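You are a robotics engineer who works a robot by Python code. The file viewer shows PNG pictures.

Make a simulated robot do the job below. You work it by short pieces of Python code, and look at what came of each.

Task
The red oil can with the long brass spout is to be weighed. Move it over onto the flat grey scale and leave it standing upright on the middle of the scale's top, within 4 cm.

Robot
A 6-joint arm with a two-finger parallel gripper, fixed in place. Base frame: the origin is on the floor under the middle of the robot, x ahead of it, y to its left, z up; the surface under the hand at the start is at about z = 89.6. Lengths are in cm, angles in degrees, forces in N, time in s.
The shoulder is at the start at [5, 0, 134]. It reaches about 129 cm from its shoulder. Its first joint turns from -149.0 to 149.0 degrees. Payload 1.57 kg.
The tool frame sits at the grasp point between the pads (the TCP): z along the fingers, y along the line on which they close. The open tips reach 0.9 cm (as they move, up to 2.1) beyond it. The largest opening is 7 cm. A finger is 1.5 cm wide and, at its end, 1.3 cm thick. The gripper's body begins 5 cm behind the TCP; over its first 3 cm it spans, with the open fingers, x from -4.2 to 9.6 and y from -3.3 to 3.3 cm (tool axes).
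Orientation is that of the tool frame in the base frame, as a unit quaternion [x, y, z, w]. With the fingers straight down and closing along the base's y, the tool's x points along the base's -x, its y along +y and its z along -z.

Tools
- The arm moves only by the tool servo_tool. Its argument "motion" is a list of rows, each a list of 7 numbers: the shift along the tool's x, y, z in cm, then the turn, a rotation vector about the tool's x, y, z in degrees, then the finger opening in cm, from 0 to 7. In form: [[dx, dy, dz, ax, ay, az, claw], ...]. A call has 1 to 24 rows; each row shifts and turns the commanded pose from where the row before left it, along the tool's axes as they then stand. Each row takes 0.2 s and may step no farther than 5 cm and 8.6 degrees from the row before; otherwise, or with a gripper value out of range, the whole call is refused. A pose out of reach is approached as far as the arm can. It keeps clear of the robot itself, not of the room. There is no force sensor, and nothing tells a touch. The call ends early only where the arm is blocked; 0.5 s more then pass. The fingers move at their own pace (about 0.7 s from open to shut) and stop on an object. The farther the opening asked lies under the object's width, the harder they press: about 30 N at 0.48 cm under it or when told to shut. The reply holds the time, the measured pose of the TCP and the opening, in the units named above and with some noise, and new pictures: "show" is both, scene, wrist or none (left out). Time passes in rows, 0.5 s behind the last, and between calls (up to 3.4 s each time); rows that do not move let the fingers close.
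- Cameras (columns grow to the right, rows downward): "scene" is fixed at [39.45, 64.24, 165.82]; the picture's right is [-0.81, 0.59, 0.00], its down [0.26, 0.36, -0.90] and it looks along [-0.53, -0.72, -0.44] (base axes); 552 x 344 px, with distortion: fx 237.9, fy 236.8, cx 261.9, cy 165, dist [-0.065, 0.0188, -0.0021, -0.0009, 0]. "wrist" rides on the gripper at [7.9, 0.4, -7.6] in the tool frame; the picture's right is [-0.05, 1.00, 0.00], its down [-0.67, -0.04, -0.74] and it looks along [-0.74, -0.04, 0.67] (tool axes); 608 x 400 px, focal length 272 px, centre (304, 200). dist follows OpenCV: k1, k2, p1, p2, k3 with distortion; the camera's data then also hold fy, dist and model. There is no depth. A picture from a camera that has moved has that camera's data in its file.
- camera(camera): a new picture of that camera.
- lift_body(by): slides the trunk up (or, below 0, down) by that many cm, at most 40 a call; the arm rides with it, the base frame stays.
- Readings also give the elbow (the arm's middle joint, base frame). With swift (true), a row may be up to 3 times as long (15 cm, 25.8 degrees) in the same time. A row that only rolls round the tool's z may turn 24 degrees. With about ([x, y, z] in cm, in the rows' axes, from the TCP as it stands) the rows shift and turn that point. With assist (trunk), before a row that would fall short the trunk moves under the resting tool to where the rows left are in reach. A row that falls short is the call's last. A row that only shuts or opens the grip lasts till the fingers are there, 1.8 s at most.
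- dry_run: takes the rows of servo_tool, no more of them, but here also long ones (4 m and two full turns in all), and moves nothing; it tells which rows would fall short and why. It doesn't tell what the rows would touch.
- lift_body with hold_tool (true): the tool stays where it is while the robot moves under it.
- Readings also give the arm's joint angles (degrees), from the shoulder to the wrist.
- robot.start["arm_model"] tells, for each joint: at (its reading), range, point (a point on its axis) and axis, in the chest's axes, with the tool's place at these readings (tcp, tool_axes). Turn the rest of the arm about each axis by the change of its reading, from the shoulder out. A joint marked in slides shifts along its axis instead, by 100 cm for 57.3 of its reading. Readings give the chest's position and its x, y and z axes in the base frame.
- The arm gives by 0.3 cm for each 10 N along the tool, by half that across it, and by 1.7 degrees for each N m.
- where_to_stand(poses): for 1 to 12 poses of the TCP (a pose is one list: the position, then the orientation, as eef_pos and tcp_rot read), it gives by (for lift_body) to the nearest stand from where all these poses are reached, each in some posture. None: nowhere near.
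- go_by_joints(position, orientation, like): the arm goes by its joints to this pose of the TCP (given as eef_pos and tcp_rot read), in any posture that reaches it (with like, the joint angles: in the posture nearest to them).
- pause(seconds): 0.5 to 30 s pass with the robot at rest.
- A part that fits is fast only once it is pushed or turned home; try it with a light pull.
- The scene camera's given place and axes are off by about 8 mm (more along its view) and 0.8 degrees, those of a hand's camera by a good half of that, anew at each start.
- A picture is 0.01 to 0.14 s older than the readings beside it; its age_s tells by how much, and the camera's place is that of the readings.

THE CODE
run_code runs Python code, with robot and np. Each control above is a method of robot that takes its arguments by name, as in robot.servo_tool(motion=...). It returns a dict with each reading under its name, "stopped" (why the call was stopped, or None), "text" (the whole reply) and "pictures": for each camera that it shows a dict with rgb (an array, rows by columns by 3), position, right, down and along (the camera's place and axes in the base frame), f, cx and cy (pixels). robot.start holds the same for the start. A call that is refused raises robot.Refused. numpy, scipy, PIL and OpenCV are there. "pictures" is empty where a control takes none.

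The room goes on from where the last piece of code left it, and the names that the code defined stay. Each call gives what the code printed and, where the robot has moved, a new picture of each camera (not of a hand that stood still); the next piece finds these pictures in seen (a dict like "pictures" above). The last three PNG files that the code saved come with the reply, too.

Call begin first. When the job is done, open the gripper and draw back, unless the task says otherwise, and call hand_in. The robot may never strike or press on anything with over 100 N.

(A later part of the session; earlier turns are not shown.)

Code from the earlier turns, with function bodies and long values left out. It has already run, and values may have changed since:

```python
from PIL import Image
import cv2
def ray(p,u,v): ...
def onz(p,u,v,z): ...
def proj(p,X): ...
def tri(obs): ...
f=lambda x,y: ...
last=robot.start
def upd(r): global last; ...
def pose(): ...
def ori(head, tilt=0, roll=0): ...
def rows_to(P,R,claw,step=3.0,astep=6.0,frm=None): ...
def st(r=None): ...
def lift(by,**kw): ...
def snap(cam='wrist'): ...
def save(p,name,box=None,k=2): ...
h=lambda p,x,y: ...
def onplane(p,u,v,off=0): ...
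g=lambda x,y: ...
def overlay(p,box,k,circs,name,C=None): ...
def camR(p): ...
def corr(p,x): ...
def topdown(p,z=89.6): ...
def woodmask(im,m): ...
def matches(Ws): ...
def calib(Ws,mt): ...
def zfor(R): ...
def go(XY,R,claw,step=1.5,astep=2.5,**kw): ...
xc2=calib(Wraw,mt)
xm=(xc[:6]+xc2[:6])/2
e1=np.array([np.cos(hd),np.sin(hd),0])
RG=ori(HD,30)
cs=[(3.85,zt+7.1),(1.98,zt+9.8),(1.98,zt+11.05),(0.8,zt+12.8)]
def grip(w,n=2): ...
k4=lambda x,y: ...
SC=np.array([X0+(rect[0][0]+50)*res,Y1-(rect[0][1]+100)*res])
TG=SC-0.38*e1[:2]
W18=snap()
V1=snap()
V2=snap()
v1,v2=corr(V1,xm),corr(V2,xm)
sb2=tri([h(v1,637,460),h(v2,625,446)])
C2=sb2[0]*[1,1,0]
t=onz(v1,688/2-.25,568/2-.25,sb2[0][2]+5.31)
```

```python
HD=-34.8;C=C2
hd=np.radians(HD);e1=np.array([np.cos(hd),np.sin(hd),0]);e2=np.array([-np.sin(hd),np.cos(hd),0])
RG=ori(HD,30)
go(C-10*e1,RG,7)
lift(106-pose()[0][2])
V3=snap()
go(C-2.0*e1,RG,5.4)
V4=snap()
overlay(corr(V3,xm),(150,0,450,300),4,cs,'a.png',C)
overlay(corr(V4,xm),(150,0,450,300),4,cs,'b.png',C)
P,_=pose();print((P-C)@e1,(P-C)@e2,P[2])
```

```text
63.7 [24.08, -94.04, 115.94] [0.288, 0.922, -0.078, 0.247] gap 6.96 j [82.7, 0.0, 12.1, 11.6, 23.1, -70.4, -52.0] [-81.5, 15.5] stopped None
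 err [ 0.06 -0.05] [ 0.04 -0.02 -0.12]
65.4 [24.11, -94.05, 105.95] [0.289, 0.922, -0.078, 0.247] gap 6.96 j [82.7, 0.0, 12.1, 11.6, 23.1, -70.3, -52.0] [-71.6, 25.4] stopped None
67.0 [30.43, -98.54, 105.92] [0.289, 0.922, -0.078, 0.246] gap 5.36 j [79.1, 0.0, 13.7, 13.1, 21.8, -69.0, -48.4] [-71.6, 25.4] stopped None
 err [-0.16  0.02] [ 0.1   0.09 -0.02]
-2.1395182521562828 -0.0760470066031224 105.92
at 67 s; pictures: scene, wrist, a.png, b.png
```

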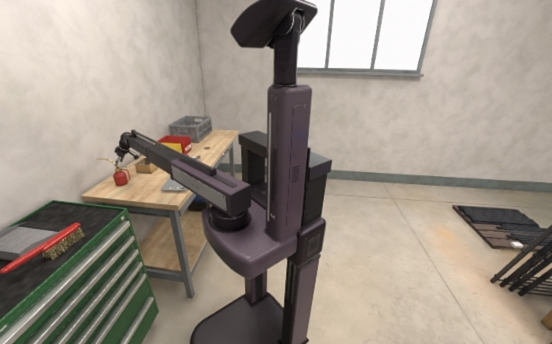

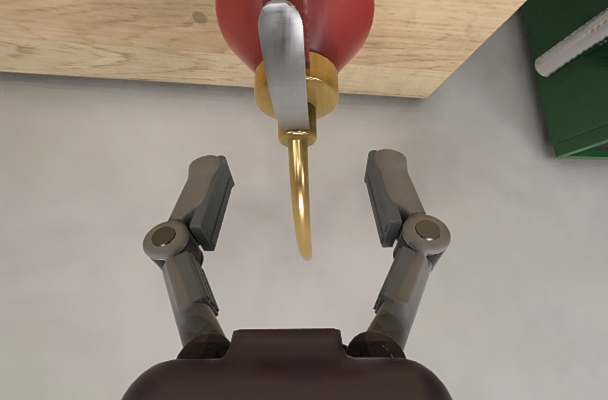

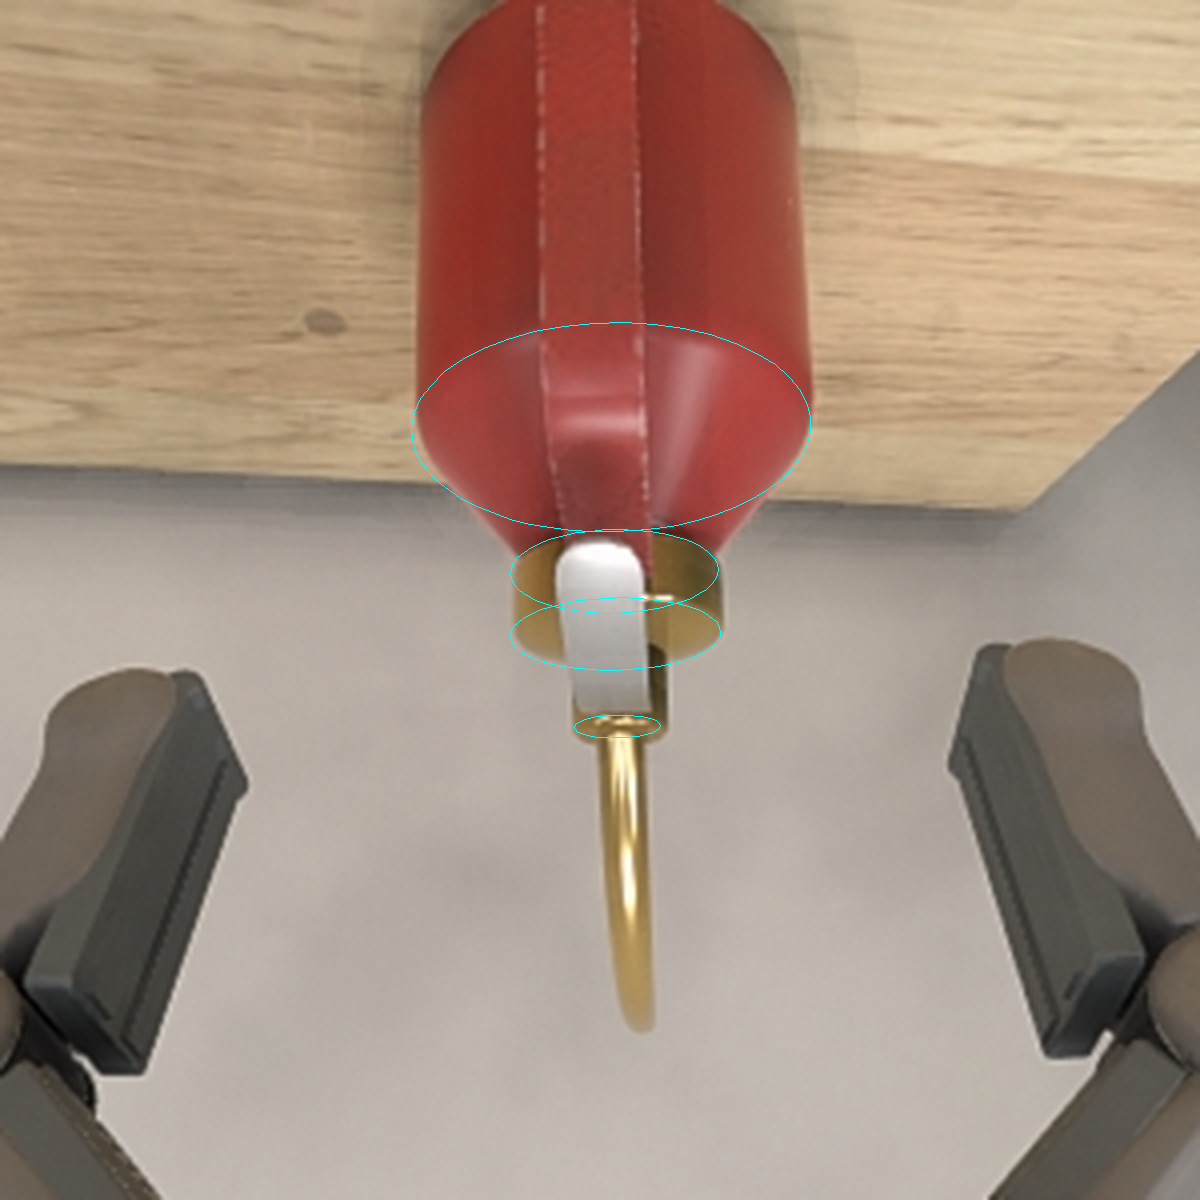

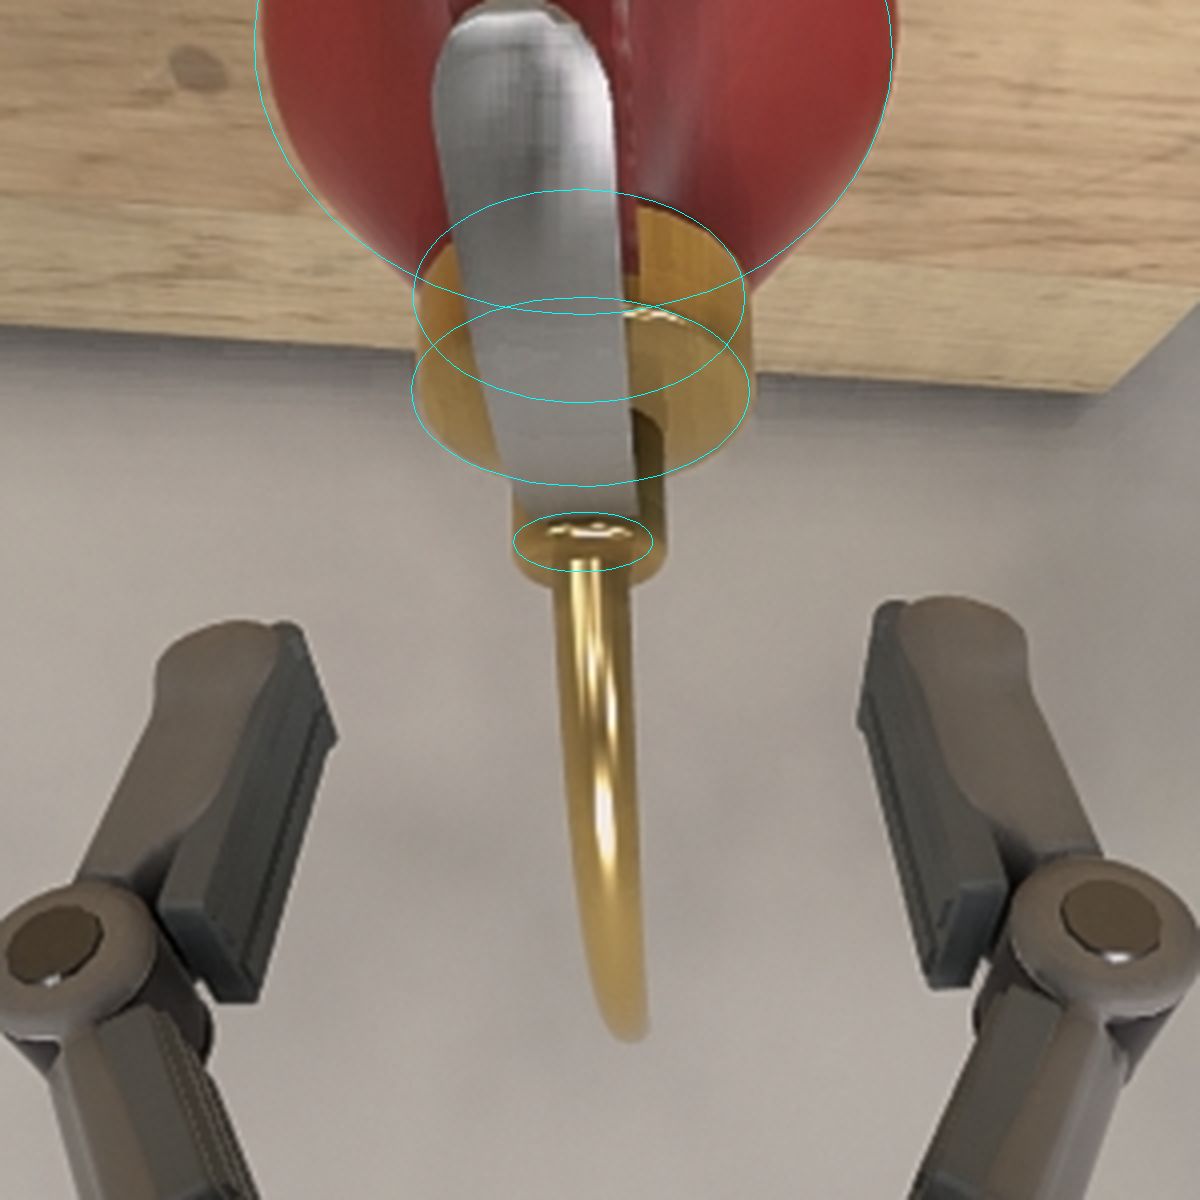

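```python
go(C-0.3*e1+0.03*e2,RG,5.4,step=0.6)
lift(101.65-pose()[0][2])
V5=snap()
overlay(corr(V5,xm),(150,0,450,300),4,cs,'a.png',C)
P,_=pose();print((P-C)@e1,(P-C)@e2,P[2])
```

```text
68.1 [32.08, -99.57, 105.92] [0.289, 0.922, -0.079, 0.247] gap 5.36 j [78.3, 0.0, 14.1, 13.5, 21.6, -68.7, -47.6] [-71.6, 25.4] stopped None
 err [ 0.08 -0.07] [ 0.17 -0.05 -0.04]
69.1 [31.99, -99.55, 101.6] [0.29, 0.921, -0.079, 0.247] gap 5.36 j [78.3, 0.0, 14.1, 13.5, 21.7, -68.6, -47.7] [-67.3, 29.7] stopped None
-0.28210478254643506 -0.01509454224044337 101.6
at 69 s; pictures: scene, wrist, a.png
```

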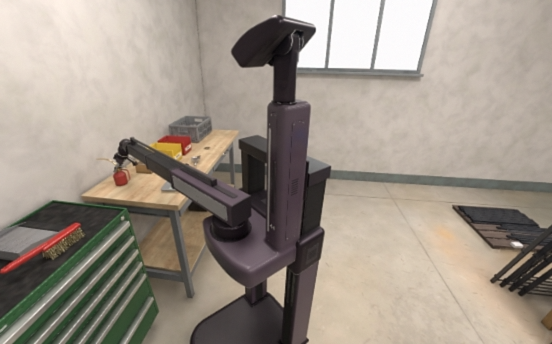

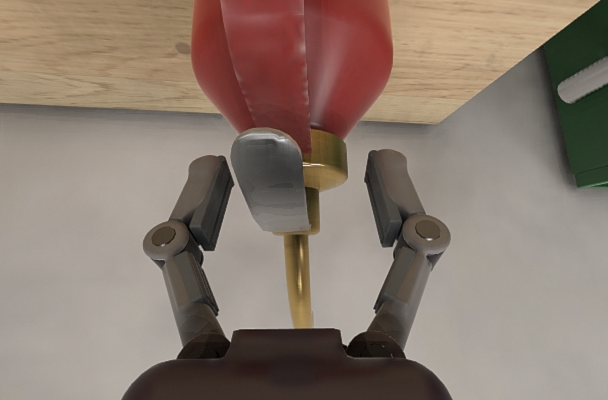

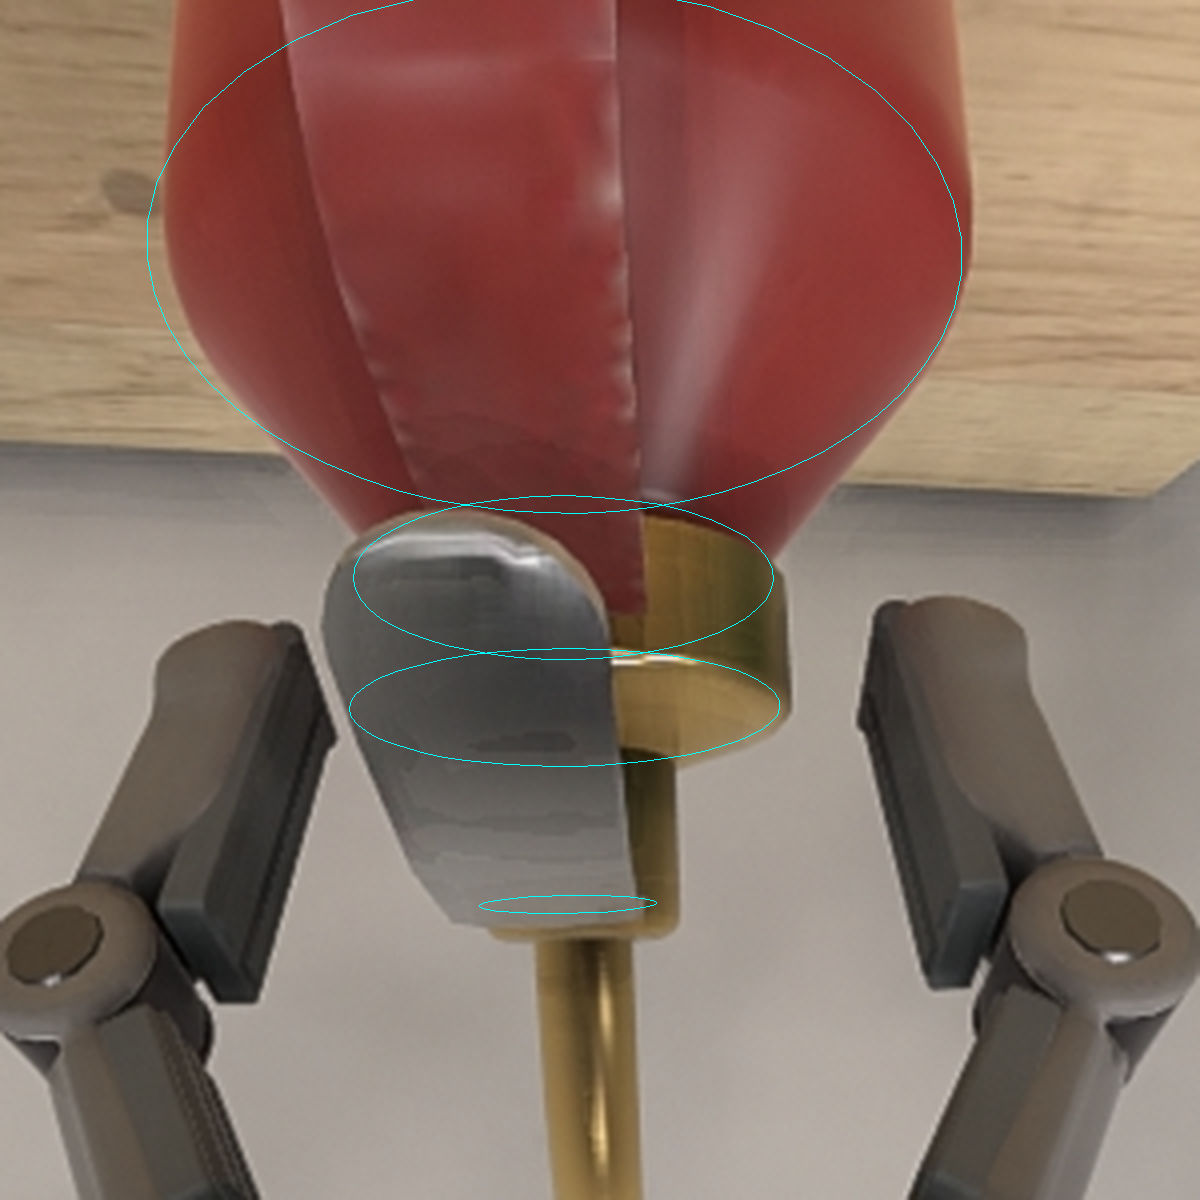

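```python
grip(4.3);grip(0,4)
V6=snap();save(V6,'a.png',(150,0,450,300),4)
Pg,Rg=pose();print((Pg-C)@e1,(Pg-C)@e2,Pg[2])
trunk_g=last['trunk travel left (down, up)']
if 3.5<last['finger_gap']<4.2:
    lift(1.0)
    V7=snap()
    upd(robot.pause(seconds=5));st()
    V8=snap();save(V8,'b.png',(150,0,450,300),4)
```

```text
69.8 [31.97, -99.47, 101.65] [0.289, 0.921, -0.08, 0.248] gap 4.26 j [78.4, 0.0, 14.1, 13.5, 21.8, -68.6, -47.7] [-67.3, 29.7] stopped None
71.0 [31.98, -99.49, 101.66] [0.29, 0.921, -0.079, 0.249] gap 3.98 j [78.4, 0.0, 14.1, 13.5, 21.9, -68.6, -47.7] [-67.3, 29.7] stopped None
-0.32455908869883765 0.02846727463073757 101.66
71.8 [32.12, -99.48, 102.66] [0.29, 0.921, -0.079, 0.247] gap 3.98 j [78.3, 0.0, 14.1, 13.5, 21.7, -68.5, -47.7] [-68.3, 28.7] stopped None
76.8 [32.12, -99.47, 102.65] [0.29, 0.921, -0.079, 0.247] gap 3.98 j [78.3, 0.0, 14.1, 13.5, 21.7, -68.5, -47.7] [-68.3, 28.7] stopped None
at 77 s; pictures: scene, wrist, a.png, b.png
```

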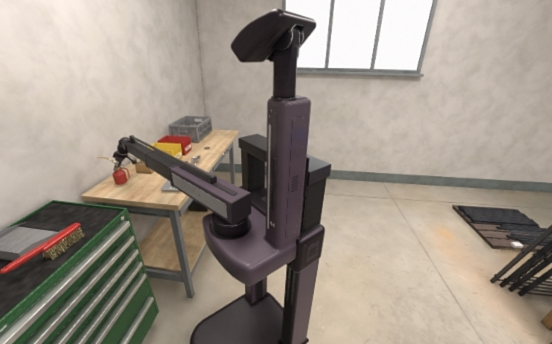

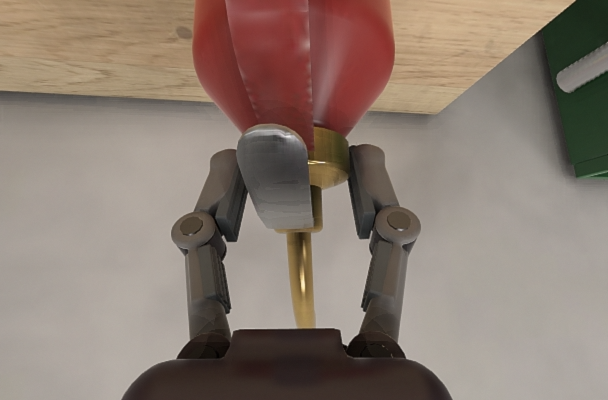

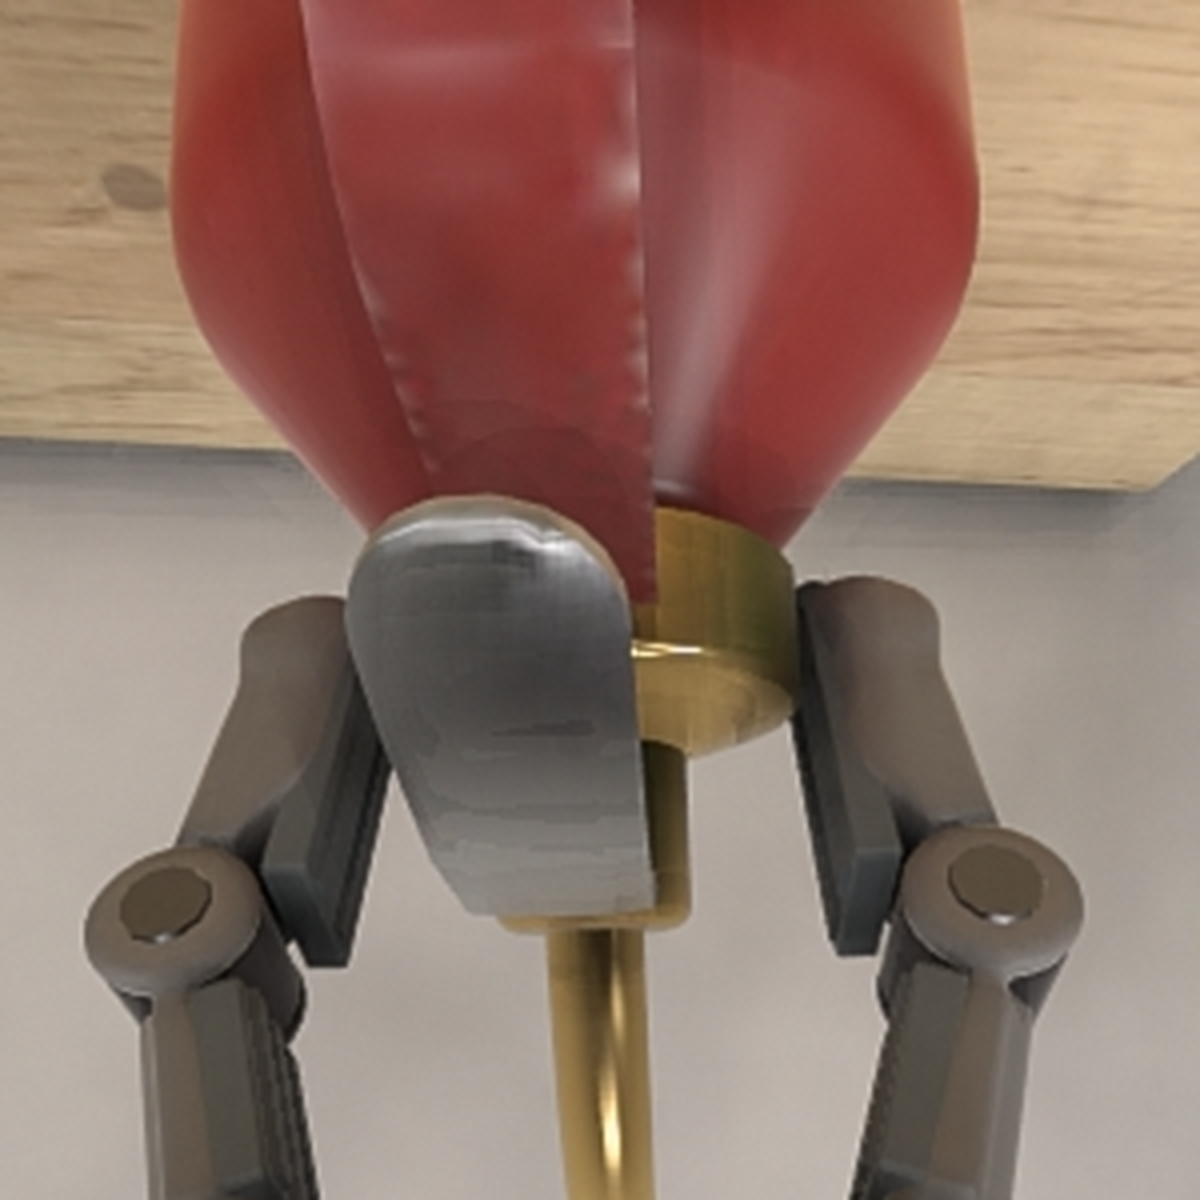

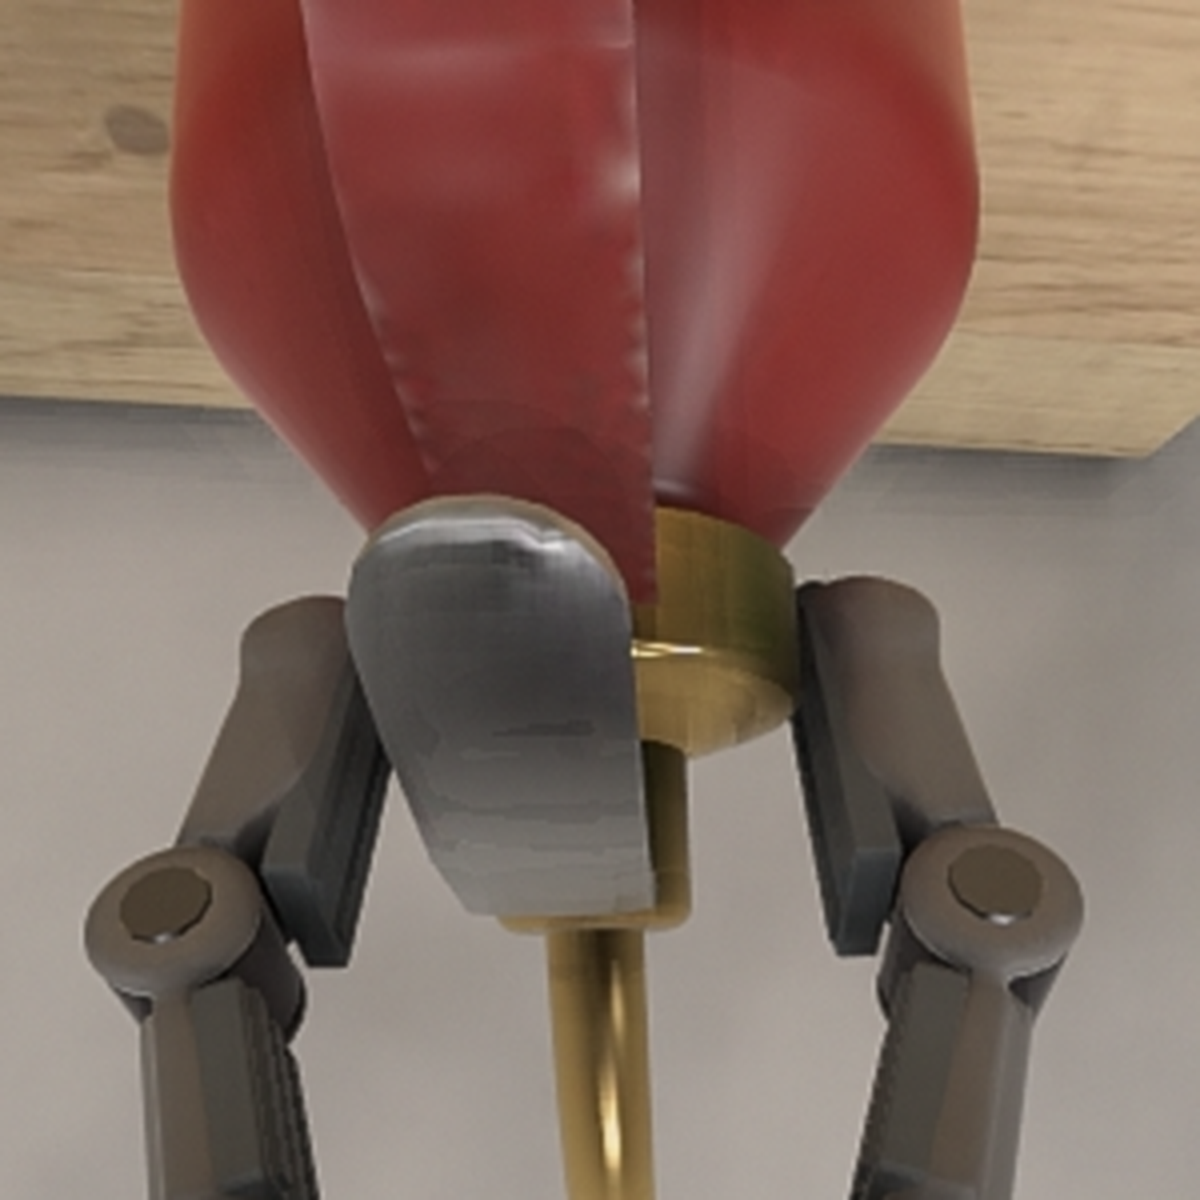

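```python
def shift(p,ref=V6):
    a=cv2.cvtColor(ref['rgb'],cv2.COLOR_RGB2GRAY).astype(np.float32);b=cv2.cvtColor(p['rgb'],cv2.COLOR_RGB2GRAY).astype(np.float32)
    s=cv2.matchTemplate(b[100:200,225:365],a[115:185,240:350],cv2.TM_CCOEFF_NORMED);i,j=np.unravel_index(s.argmax(),s.shape)
    return j-15,i-15,round(float(s.max()),2)
def held():
    s=shift(snap());print('  shift',s)
    return 3.85<last['finger_gap']<4.1 and abs(s[0])<4 and abs(s[1])<4
A=pose()[0][:2];B=SC+19*np.array([0.795,-0.607])-0.32*e1[:2]
for k in range(1,5):
    go(A+(B-A)*k/4,RG,0,step=0.7)
    if not held(): print('LOST?');break
save(snap('scene'),'b.png',(90,110,230,220),7)
```

```text
78.8 [28.13, -96.75, 102.7] [0.285, 0.922, -0.077, 0.249] gap 3.98 j [80.4, 0.0, 13.0, 12.5, 22.7, -69.5, -50.3] [-68.3, 28.7] stopped None
 err [ 0.04 -0.24] [-0.22 -0.23 -0.39]
  shift (np.int64(0), np.int64(0), 0.99)
80.7 [24.07, -93.46, 102.79] [0.288, 0.922, -0.079, 0.247] gap 3.98 j [82.6, 0.0, 12.0, 11.4, 23.2, -70.3, -51.9] [-68.3, 28.7] stopped None
 err [0.01 0.09] [ 0.14 -0.06 -0.14]
  shift (np.int64(0), np.int64(0), 0.98)
82.7 [20.01, -90.58, 102.66] [0.29, 0.922, -0.073, 0.245] gap 3.98 j [85.0, 0.0, 11.1, 10.5, 23.8, -71.9, -53.9] [-68.3, 28.7] stopped None
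 err [-0.02  0.01] [-0.37  0.37  0.22]
  shift (np.int64(0), np.int64(0), 0.97)
84.8 [16.04, -87.46, 102.81] [0.289, 0.921, -0.078, 0.248] gap 3.98 j [87.7, 0.0, 10.0, 9.5, 24.7, -72.4, -56.8] [-68.3, 28.7] stopped None
 err [0.04 0.17] [ 0.04 -0.15  0.03]
  shift (np.int64(0), np.int64(0), 0.93)
at 85 s; pictures: scene, wrist, b.png
```

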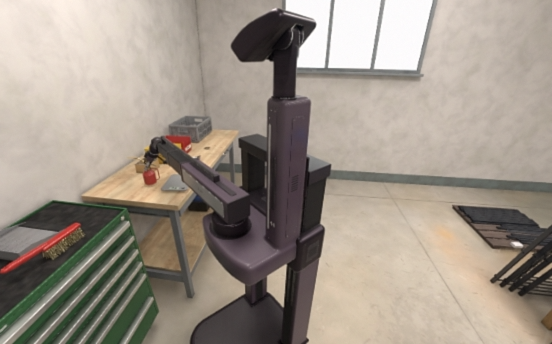

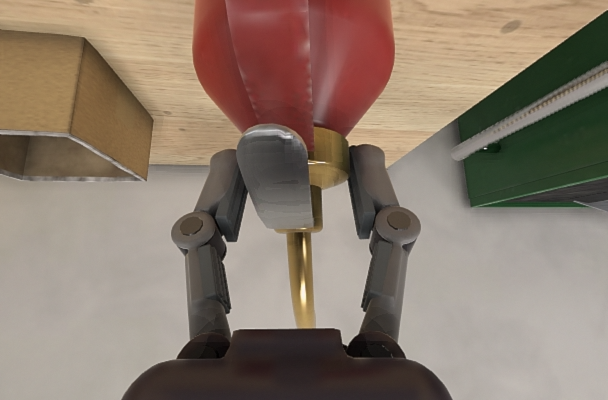

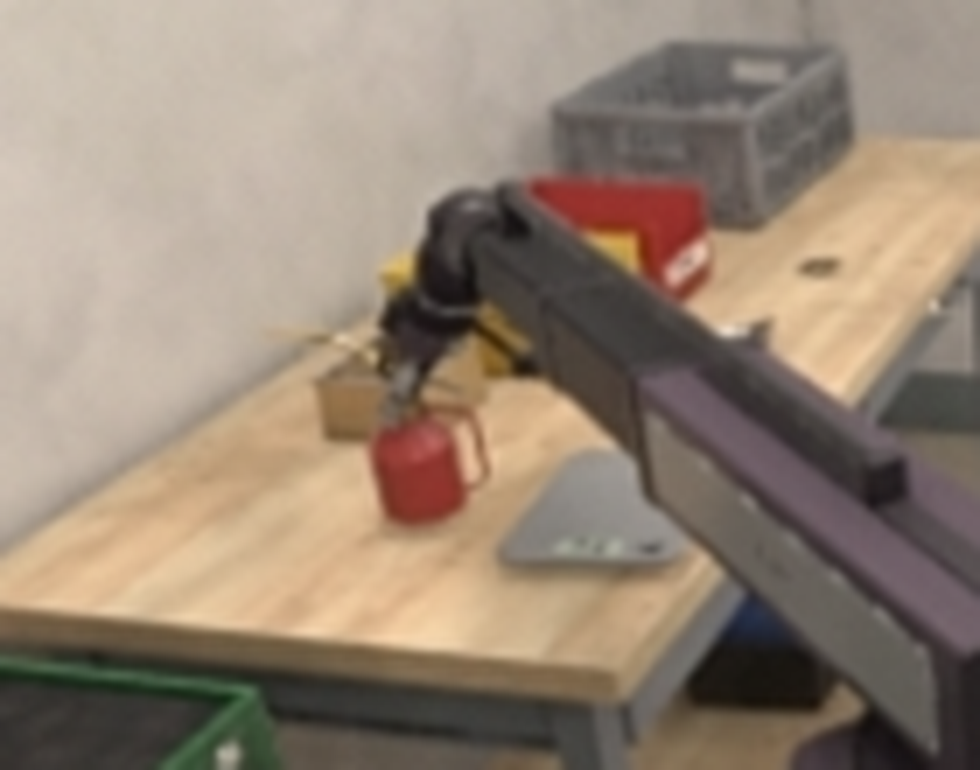

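```python
ok=True
for d in (1.0,0.9):
    lift(d)
    if not held(): ok=False;print('LOST?');break
if ok:
    A=pose()[0][:2];B=SC-0.32*e1[:2]
    for k in range(1,4):
        go(A+(B-A)*k/3,RG,0,step=0.7)
        if not held(): print('LOST?');break
save(snap('scene'),'b.png',(120,110,230,220),8)
```

```text
85.4 [16.02, -87.61, 103.71] [0.289, 0.922, -0.079, 0.247] gap 3.98 j [87.7, 0.0, 10.1, 9.5, 24.8, -72.3, -56.8] [-69.3, 27.7] stopped None
  shift (np.int64(0), np.int64(0), 0.93)
86.2 [15.95, -87.44, 104.57] [0.289, 0.922, -0.079, 0.247] gap 3.98 j [87.7, 0.0, 10.1, 9.5, 24.8, -72.3, -56.8] [-70.2, 26.8] stopped None
  shift (np.int64(0), np.int64(0), 0.94)
88.4 [10.99, -83.62, 104.69] [0.288, 0.922, -0.078, 0.247] gap 3.98 j [91.2, 0.0, 8.9, 8.4, 25.7, -73.9, -60.1] [-70.2, 26.8] stopped None
 err [0.06 0.04] [ 0.04 -0.02 -0.12]
  shift (np.int64(0), np.int64(0), 0.9)
91.1 [5.87, -79.91, 104.65] [0.289, 0.921, -0.079, 0.248] gap 3.98 j [95.1, 0.0, 7.9, 7.4, 26.7, -75.6, -63.8] [-70.2, 26.8] stopped None
 err [-0.04 -0.03] [ 0.15 -0.18  0.  ]
  shift (np.int64(0), np.int64(0), 0.86)
93.3 [0.94, -76.1, 104.51] [0.289, 0.921, -0.078, 0.248] gap 3.98 j [99.4, 0.0, 7.0, 6.5, 27.6, -77.5, -67.6] [-70.2, 26.8] stopped None
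 err [ 0.05 -0.  ] [ 0.04 -0.15  0.03]
  shift (np.int64(0), np.int64(0), 0.82)
at 93 s; pictures: scene, wrist, b.png
```

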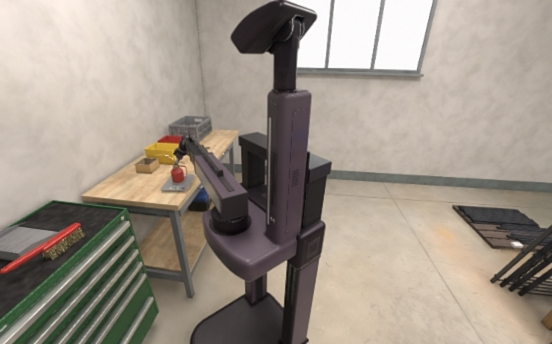

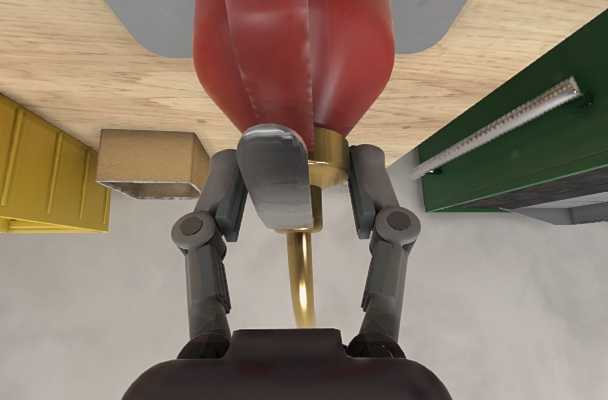

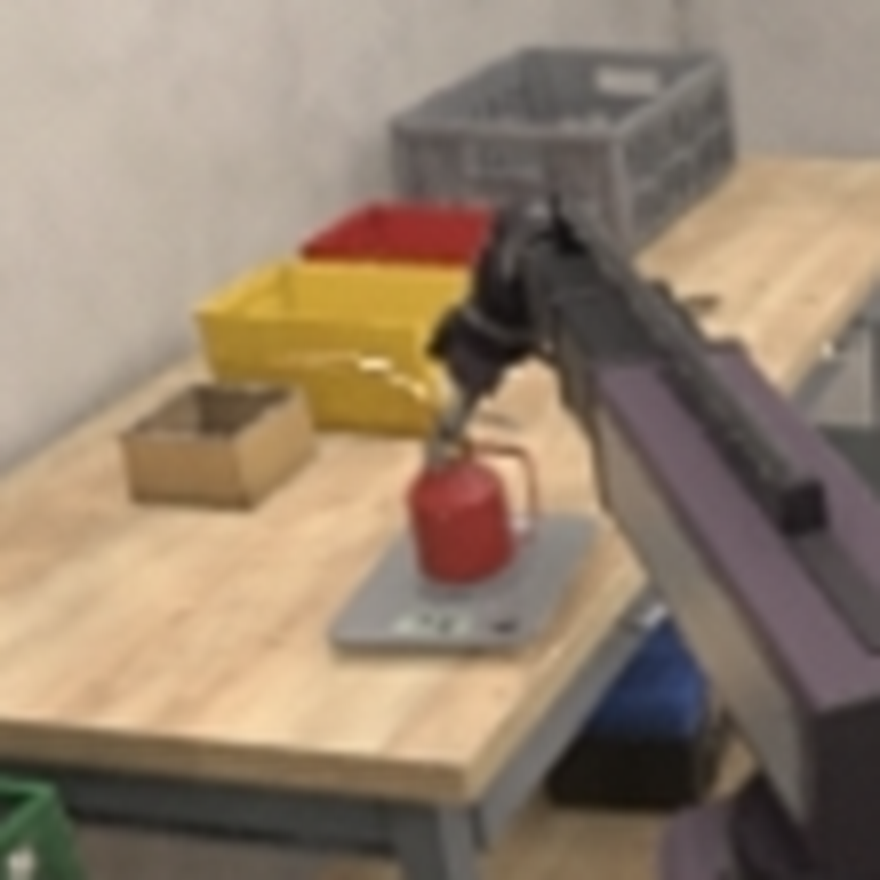

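```python
ims=[]
def disp():
    a=np.mean([snap('scene')['rgb'].astype(float) for _ in range(3)],0).astype(np.uint8)
    ims.append(Image.fromarray(a).crop((158,165,200,196)).resize((504,372),Image.BICUBIC))
disp()
for d in (-0.7,-0.35):
    lift(d);held();disp()
o=Image.new('RGB',(504*3,372))
for i,m in enumerate(ims):o.paste(m,(504*i,0))
o.save('a.png')
```

```text
93.9 [1.01, -76.13, 103.87] [0.289, 0.921, -0.079, 0.248] gap 3.98 j [99.3, 0.0, 7.0, 6.5, 27.6, -77.5, -67.6] [-69.5, 27.5] stopped None
  shift (np.int64(0), np.int64(0), 0.83)
94.7 [0.87, -76.04, 103.54] [0.289, 0.921, -0.079, 0.249] gap 3.98 j [99.4, 0.0, 7.0, 6.5, 27.7, -77.5, -67.7] [-69.1, 27.9] stopped None
  shift (np.int64(0), np.int64(0), 0.83)
at 95 s; pictures: scene, wrist, a.png
```

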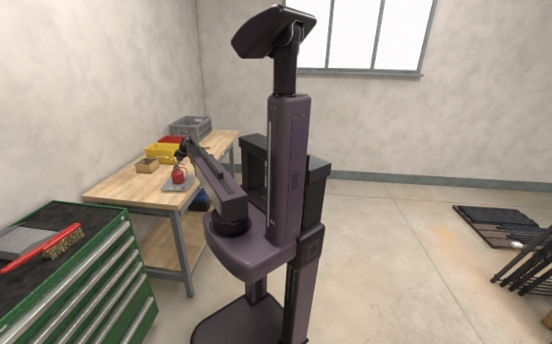

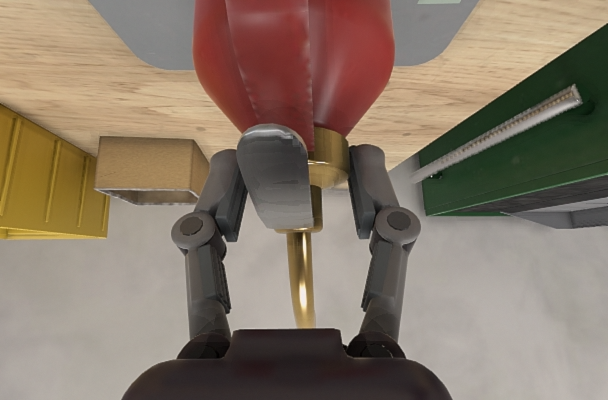

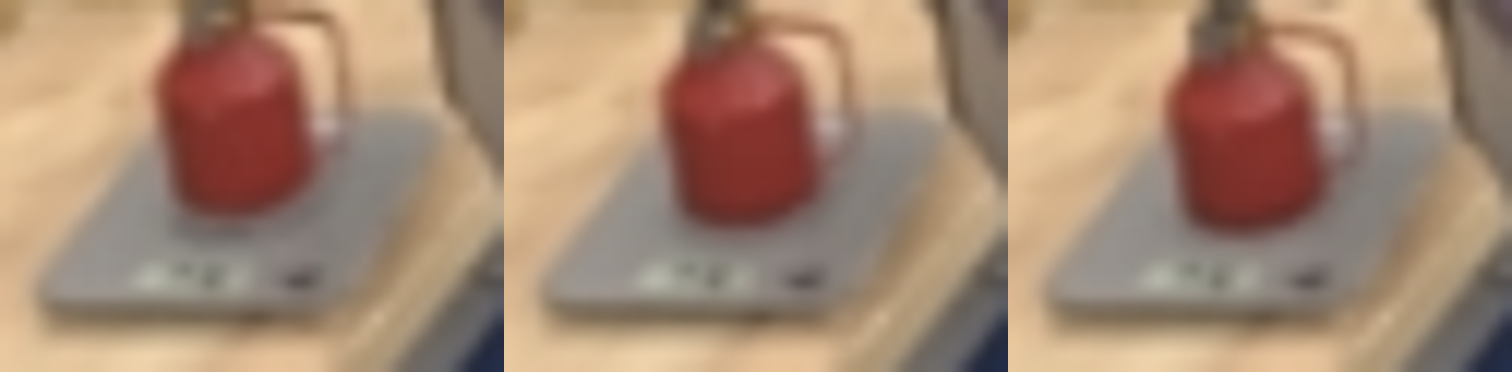

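```python
ims=ims[-1:]
lift(-0.15);upd(robot.pause(seconds=1));st();held();disp()
o=Image.new('RGB',(504*2,372))
for i,m in enumerate(ims):o.paste(m,(504*i,0))
o.save('a.png')
```

```text
95.5 [0.98, -76.07, 103.38] [0.29, 0.921, -0.076, 0.248] gap 3.98 j [99.4, 0.0, 7.1, 6.6, 27.7, -77.8, -67.5] [-69.0, 28.0] stopped None
96.5 [1.02, -76.03, 103.38] [0.29, 0.922, -0.075, 0.247] gap 3.98 j [99.4, 0.0, 7.0, 6.6, 27.5, -77.8, -67.5] [-69.0, 28.0] stopped None
  shift (np.int64(0), np.int64(-1), 0.76)
at 97 s; pictures: scene, wrist, a.png
```

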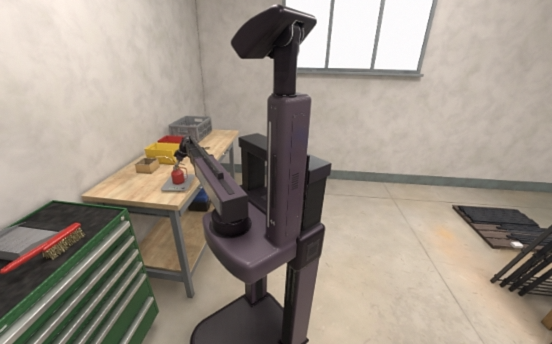

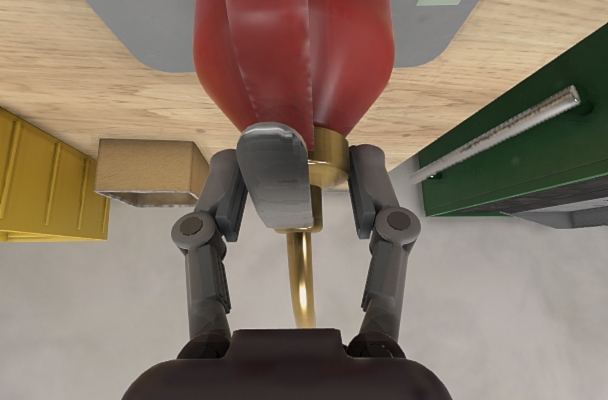

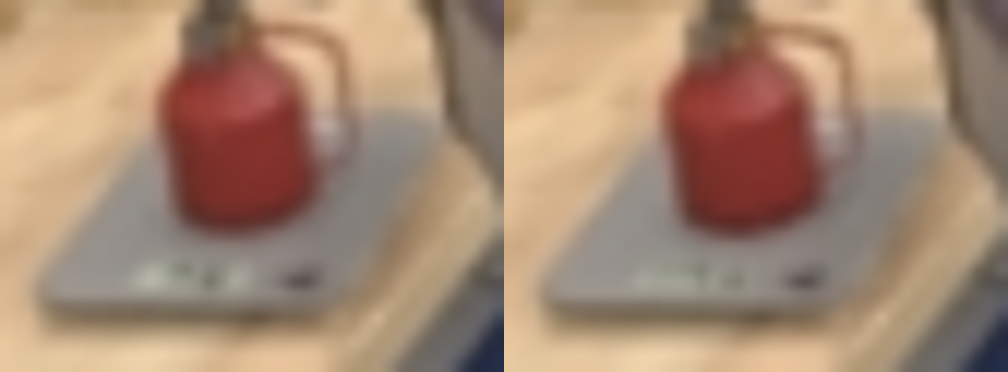

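```python
grip(4.4,3);grip(5.5);grip(7)
save(snap(),'a.png')
lift(4)
save(snap(),'b.png')
lift(14)
```

```text
98.1 [0.87, -75.99, 103.29] [0.29, 0.922, -0.075, 0.247] gap 4.42 j [99.4, 0.0, 7.0, 6.6, 27.6, -77.8, -67.5] [-69.0, 28.0] stopped None
98.9 [0.91, -76.03, 103.25] [0.29, 0.922, -0.075, 0.247] gap 5.51 j [99.3, 0.0, 7.1, 6.6, 27.5, -77.8, -67.4] [-69.0, 28.0] stopped None
99.7 [0.88, -76.04, 103.24] [0.29, 0.922, -0.075, 0.247] gap 7.0 j [99.4, 0.0, 7.1, 6.6, 27.5, -77.8, -67.4] [-69.0, 28.0] stopped None
100.8 [0.97, -76.1, 107.25] [0.29, 0.922, -0.075, 0.247] gap 7.0 j [99.4, 0.0, 7.1, 6.6, 27.5, -77.8, -67.4] [-73.0, 24.0] stopped None
102.9 [0.92, -76.19, 121.25] [0.29, 0.922, -0.075, 0.247] gap 7.0 j [99.4, 0.0, 7.1, 6.6, 27.5, -77.8, -67.5] [-87.0, 10.0] stopped None
at 103 s; pictures: scene, wrist, a.png, b.png
```

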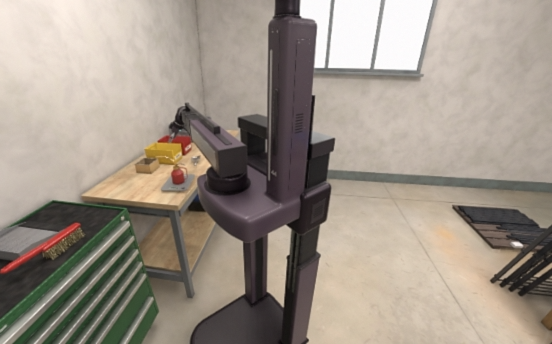

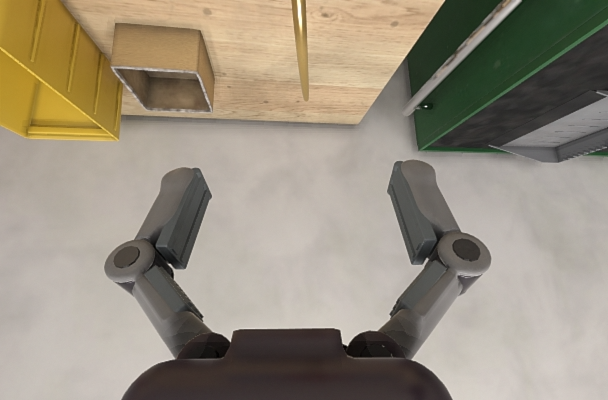

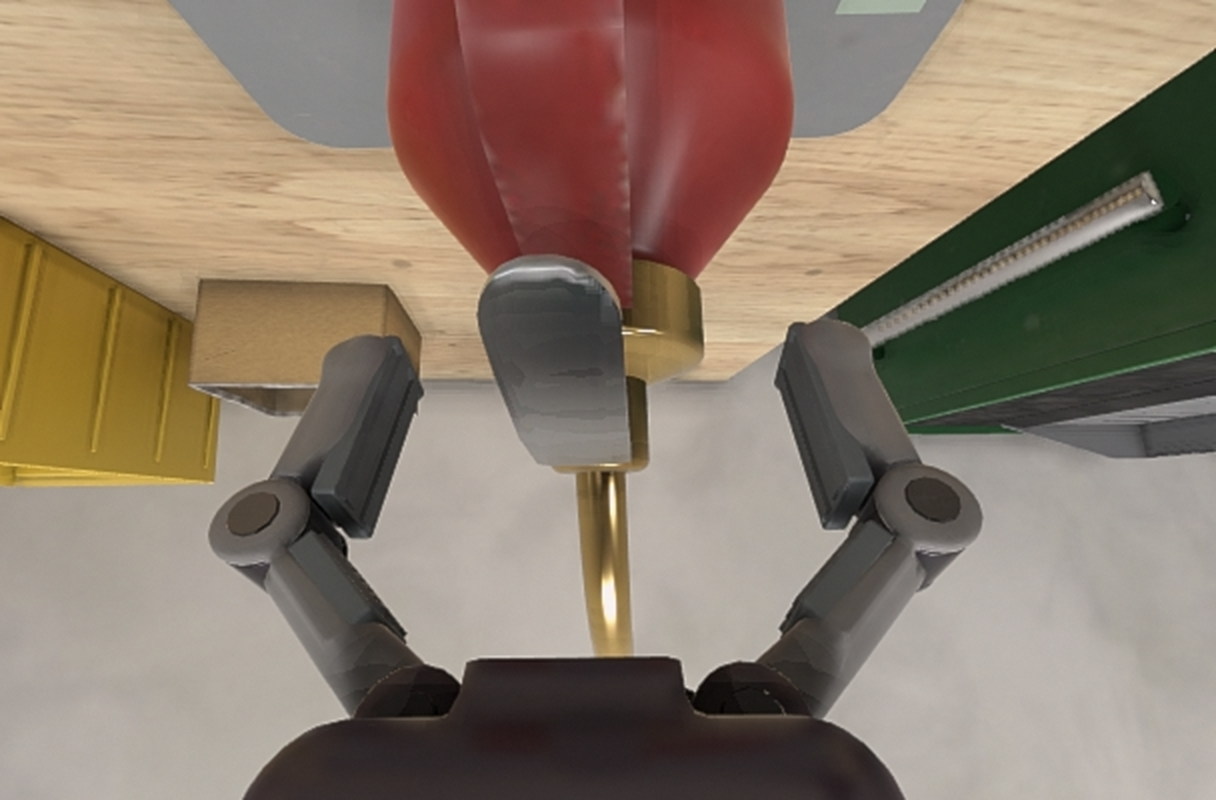

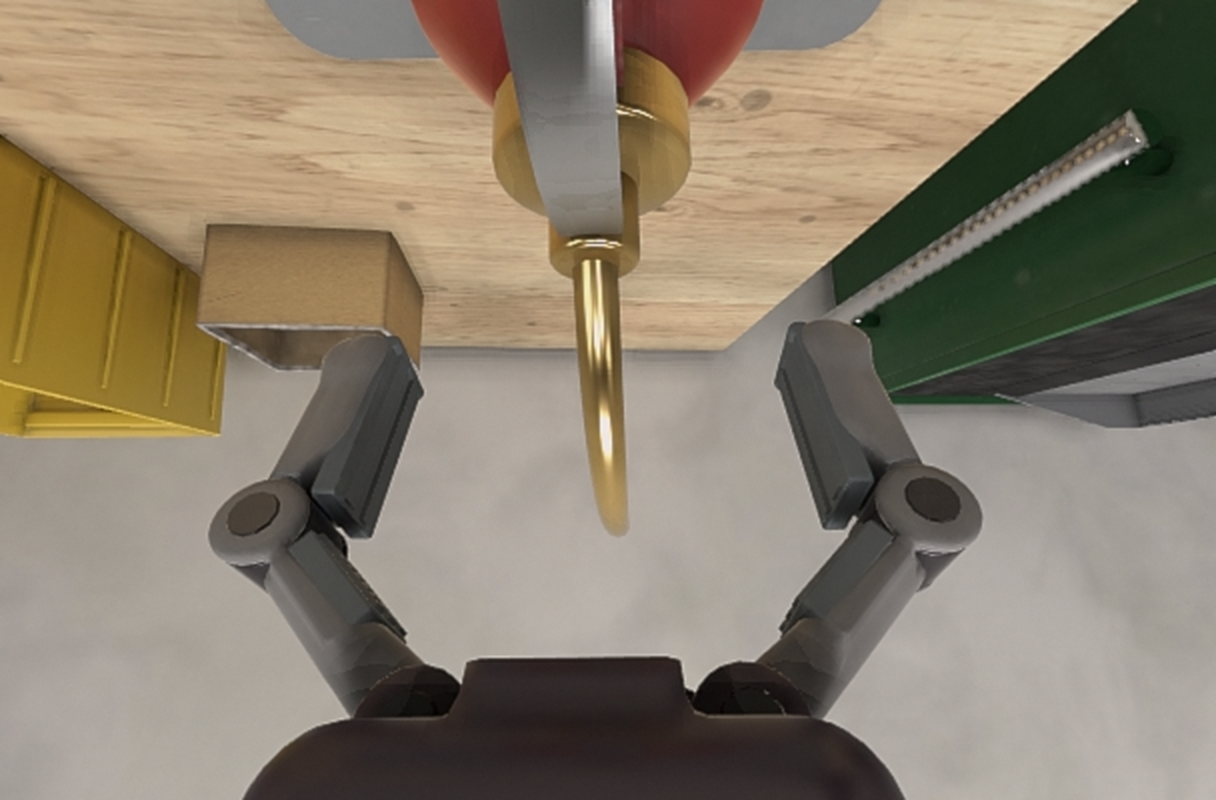

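```python
lift(2)
go([10,-54],ori(-100),7)
F=snap();Fq=corr(F,xc2[:6])
Image.fromarray(F['rgb']).rotate(180).resize((1216,800),Image.LANCZOS).save('a.png')
z0=92.07
overlay(Fq,(210,85,390,265),6,[(3.85,z0),(3.85,z0+7.0),(1.98,z0+11.05),(0.8,z0+12.8)],'b.png',np.r_[SC,0])
save(snap('scene'),'c.png',(70,100,250,220),6)
```

```text
103.8 [0.96, -76.13, 123.42] [0.29, 0.922, -0.075, 0.247] gap 7.0 j [99.4, 0.0, 7.1, 6.6, 27.5, -77.8, -67.4] [-89.0, 8.0] stopped None
110.7 [10.03, -54.07, 120.76] [0.766, 0.643, 0.002, -0.002] gap 7.0 j [84.7, 0.0, 2.0, 1.6, 0.1, -90.2, 15.3] [-89.0, 8.0] stopped None
 err [ 0.03 -0.07] [ 0.03  0.32 -0.02]
at 111 s; pictures: scene, wrist, a.png, b.png, c.png
```

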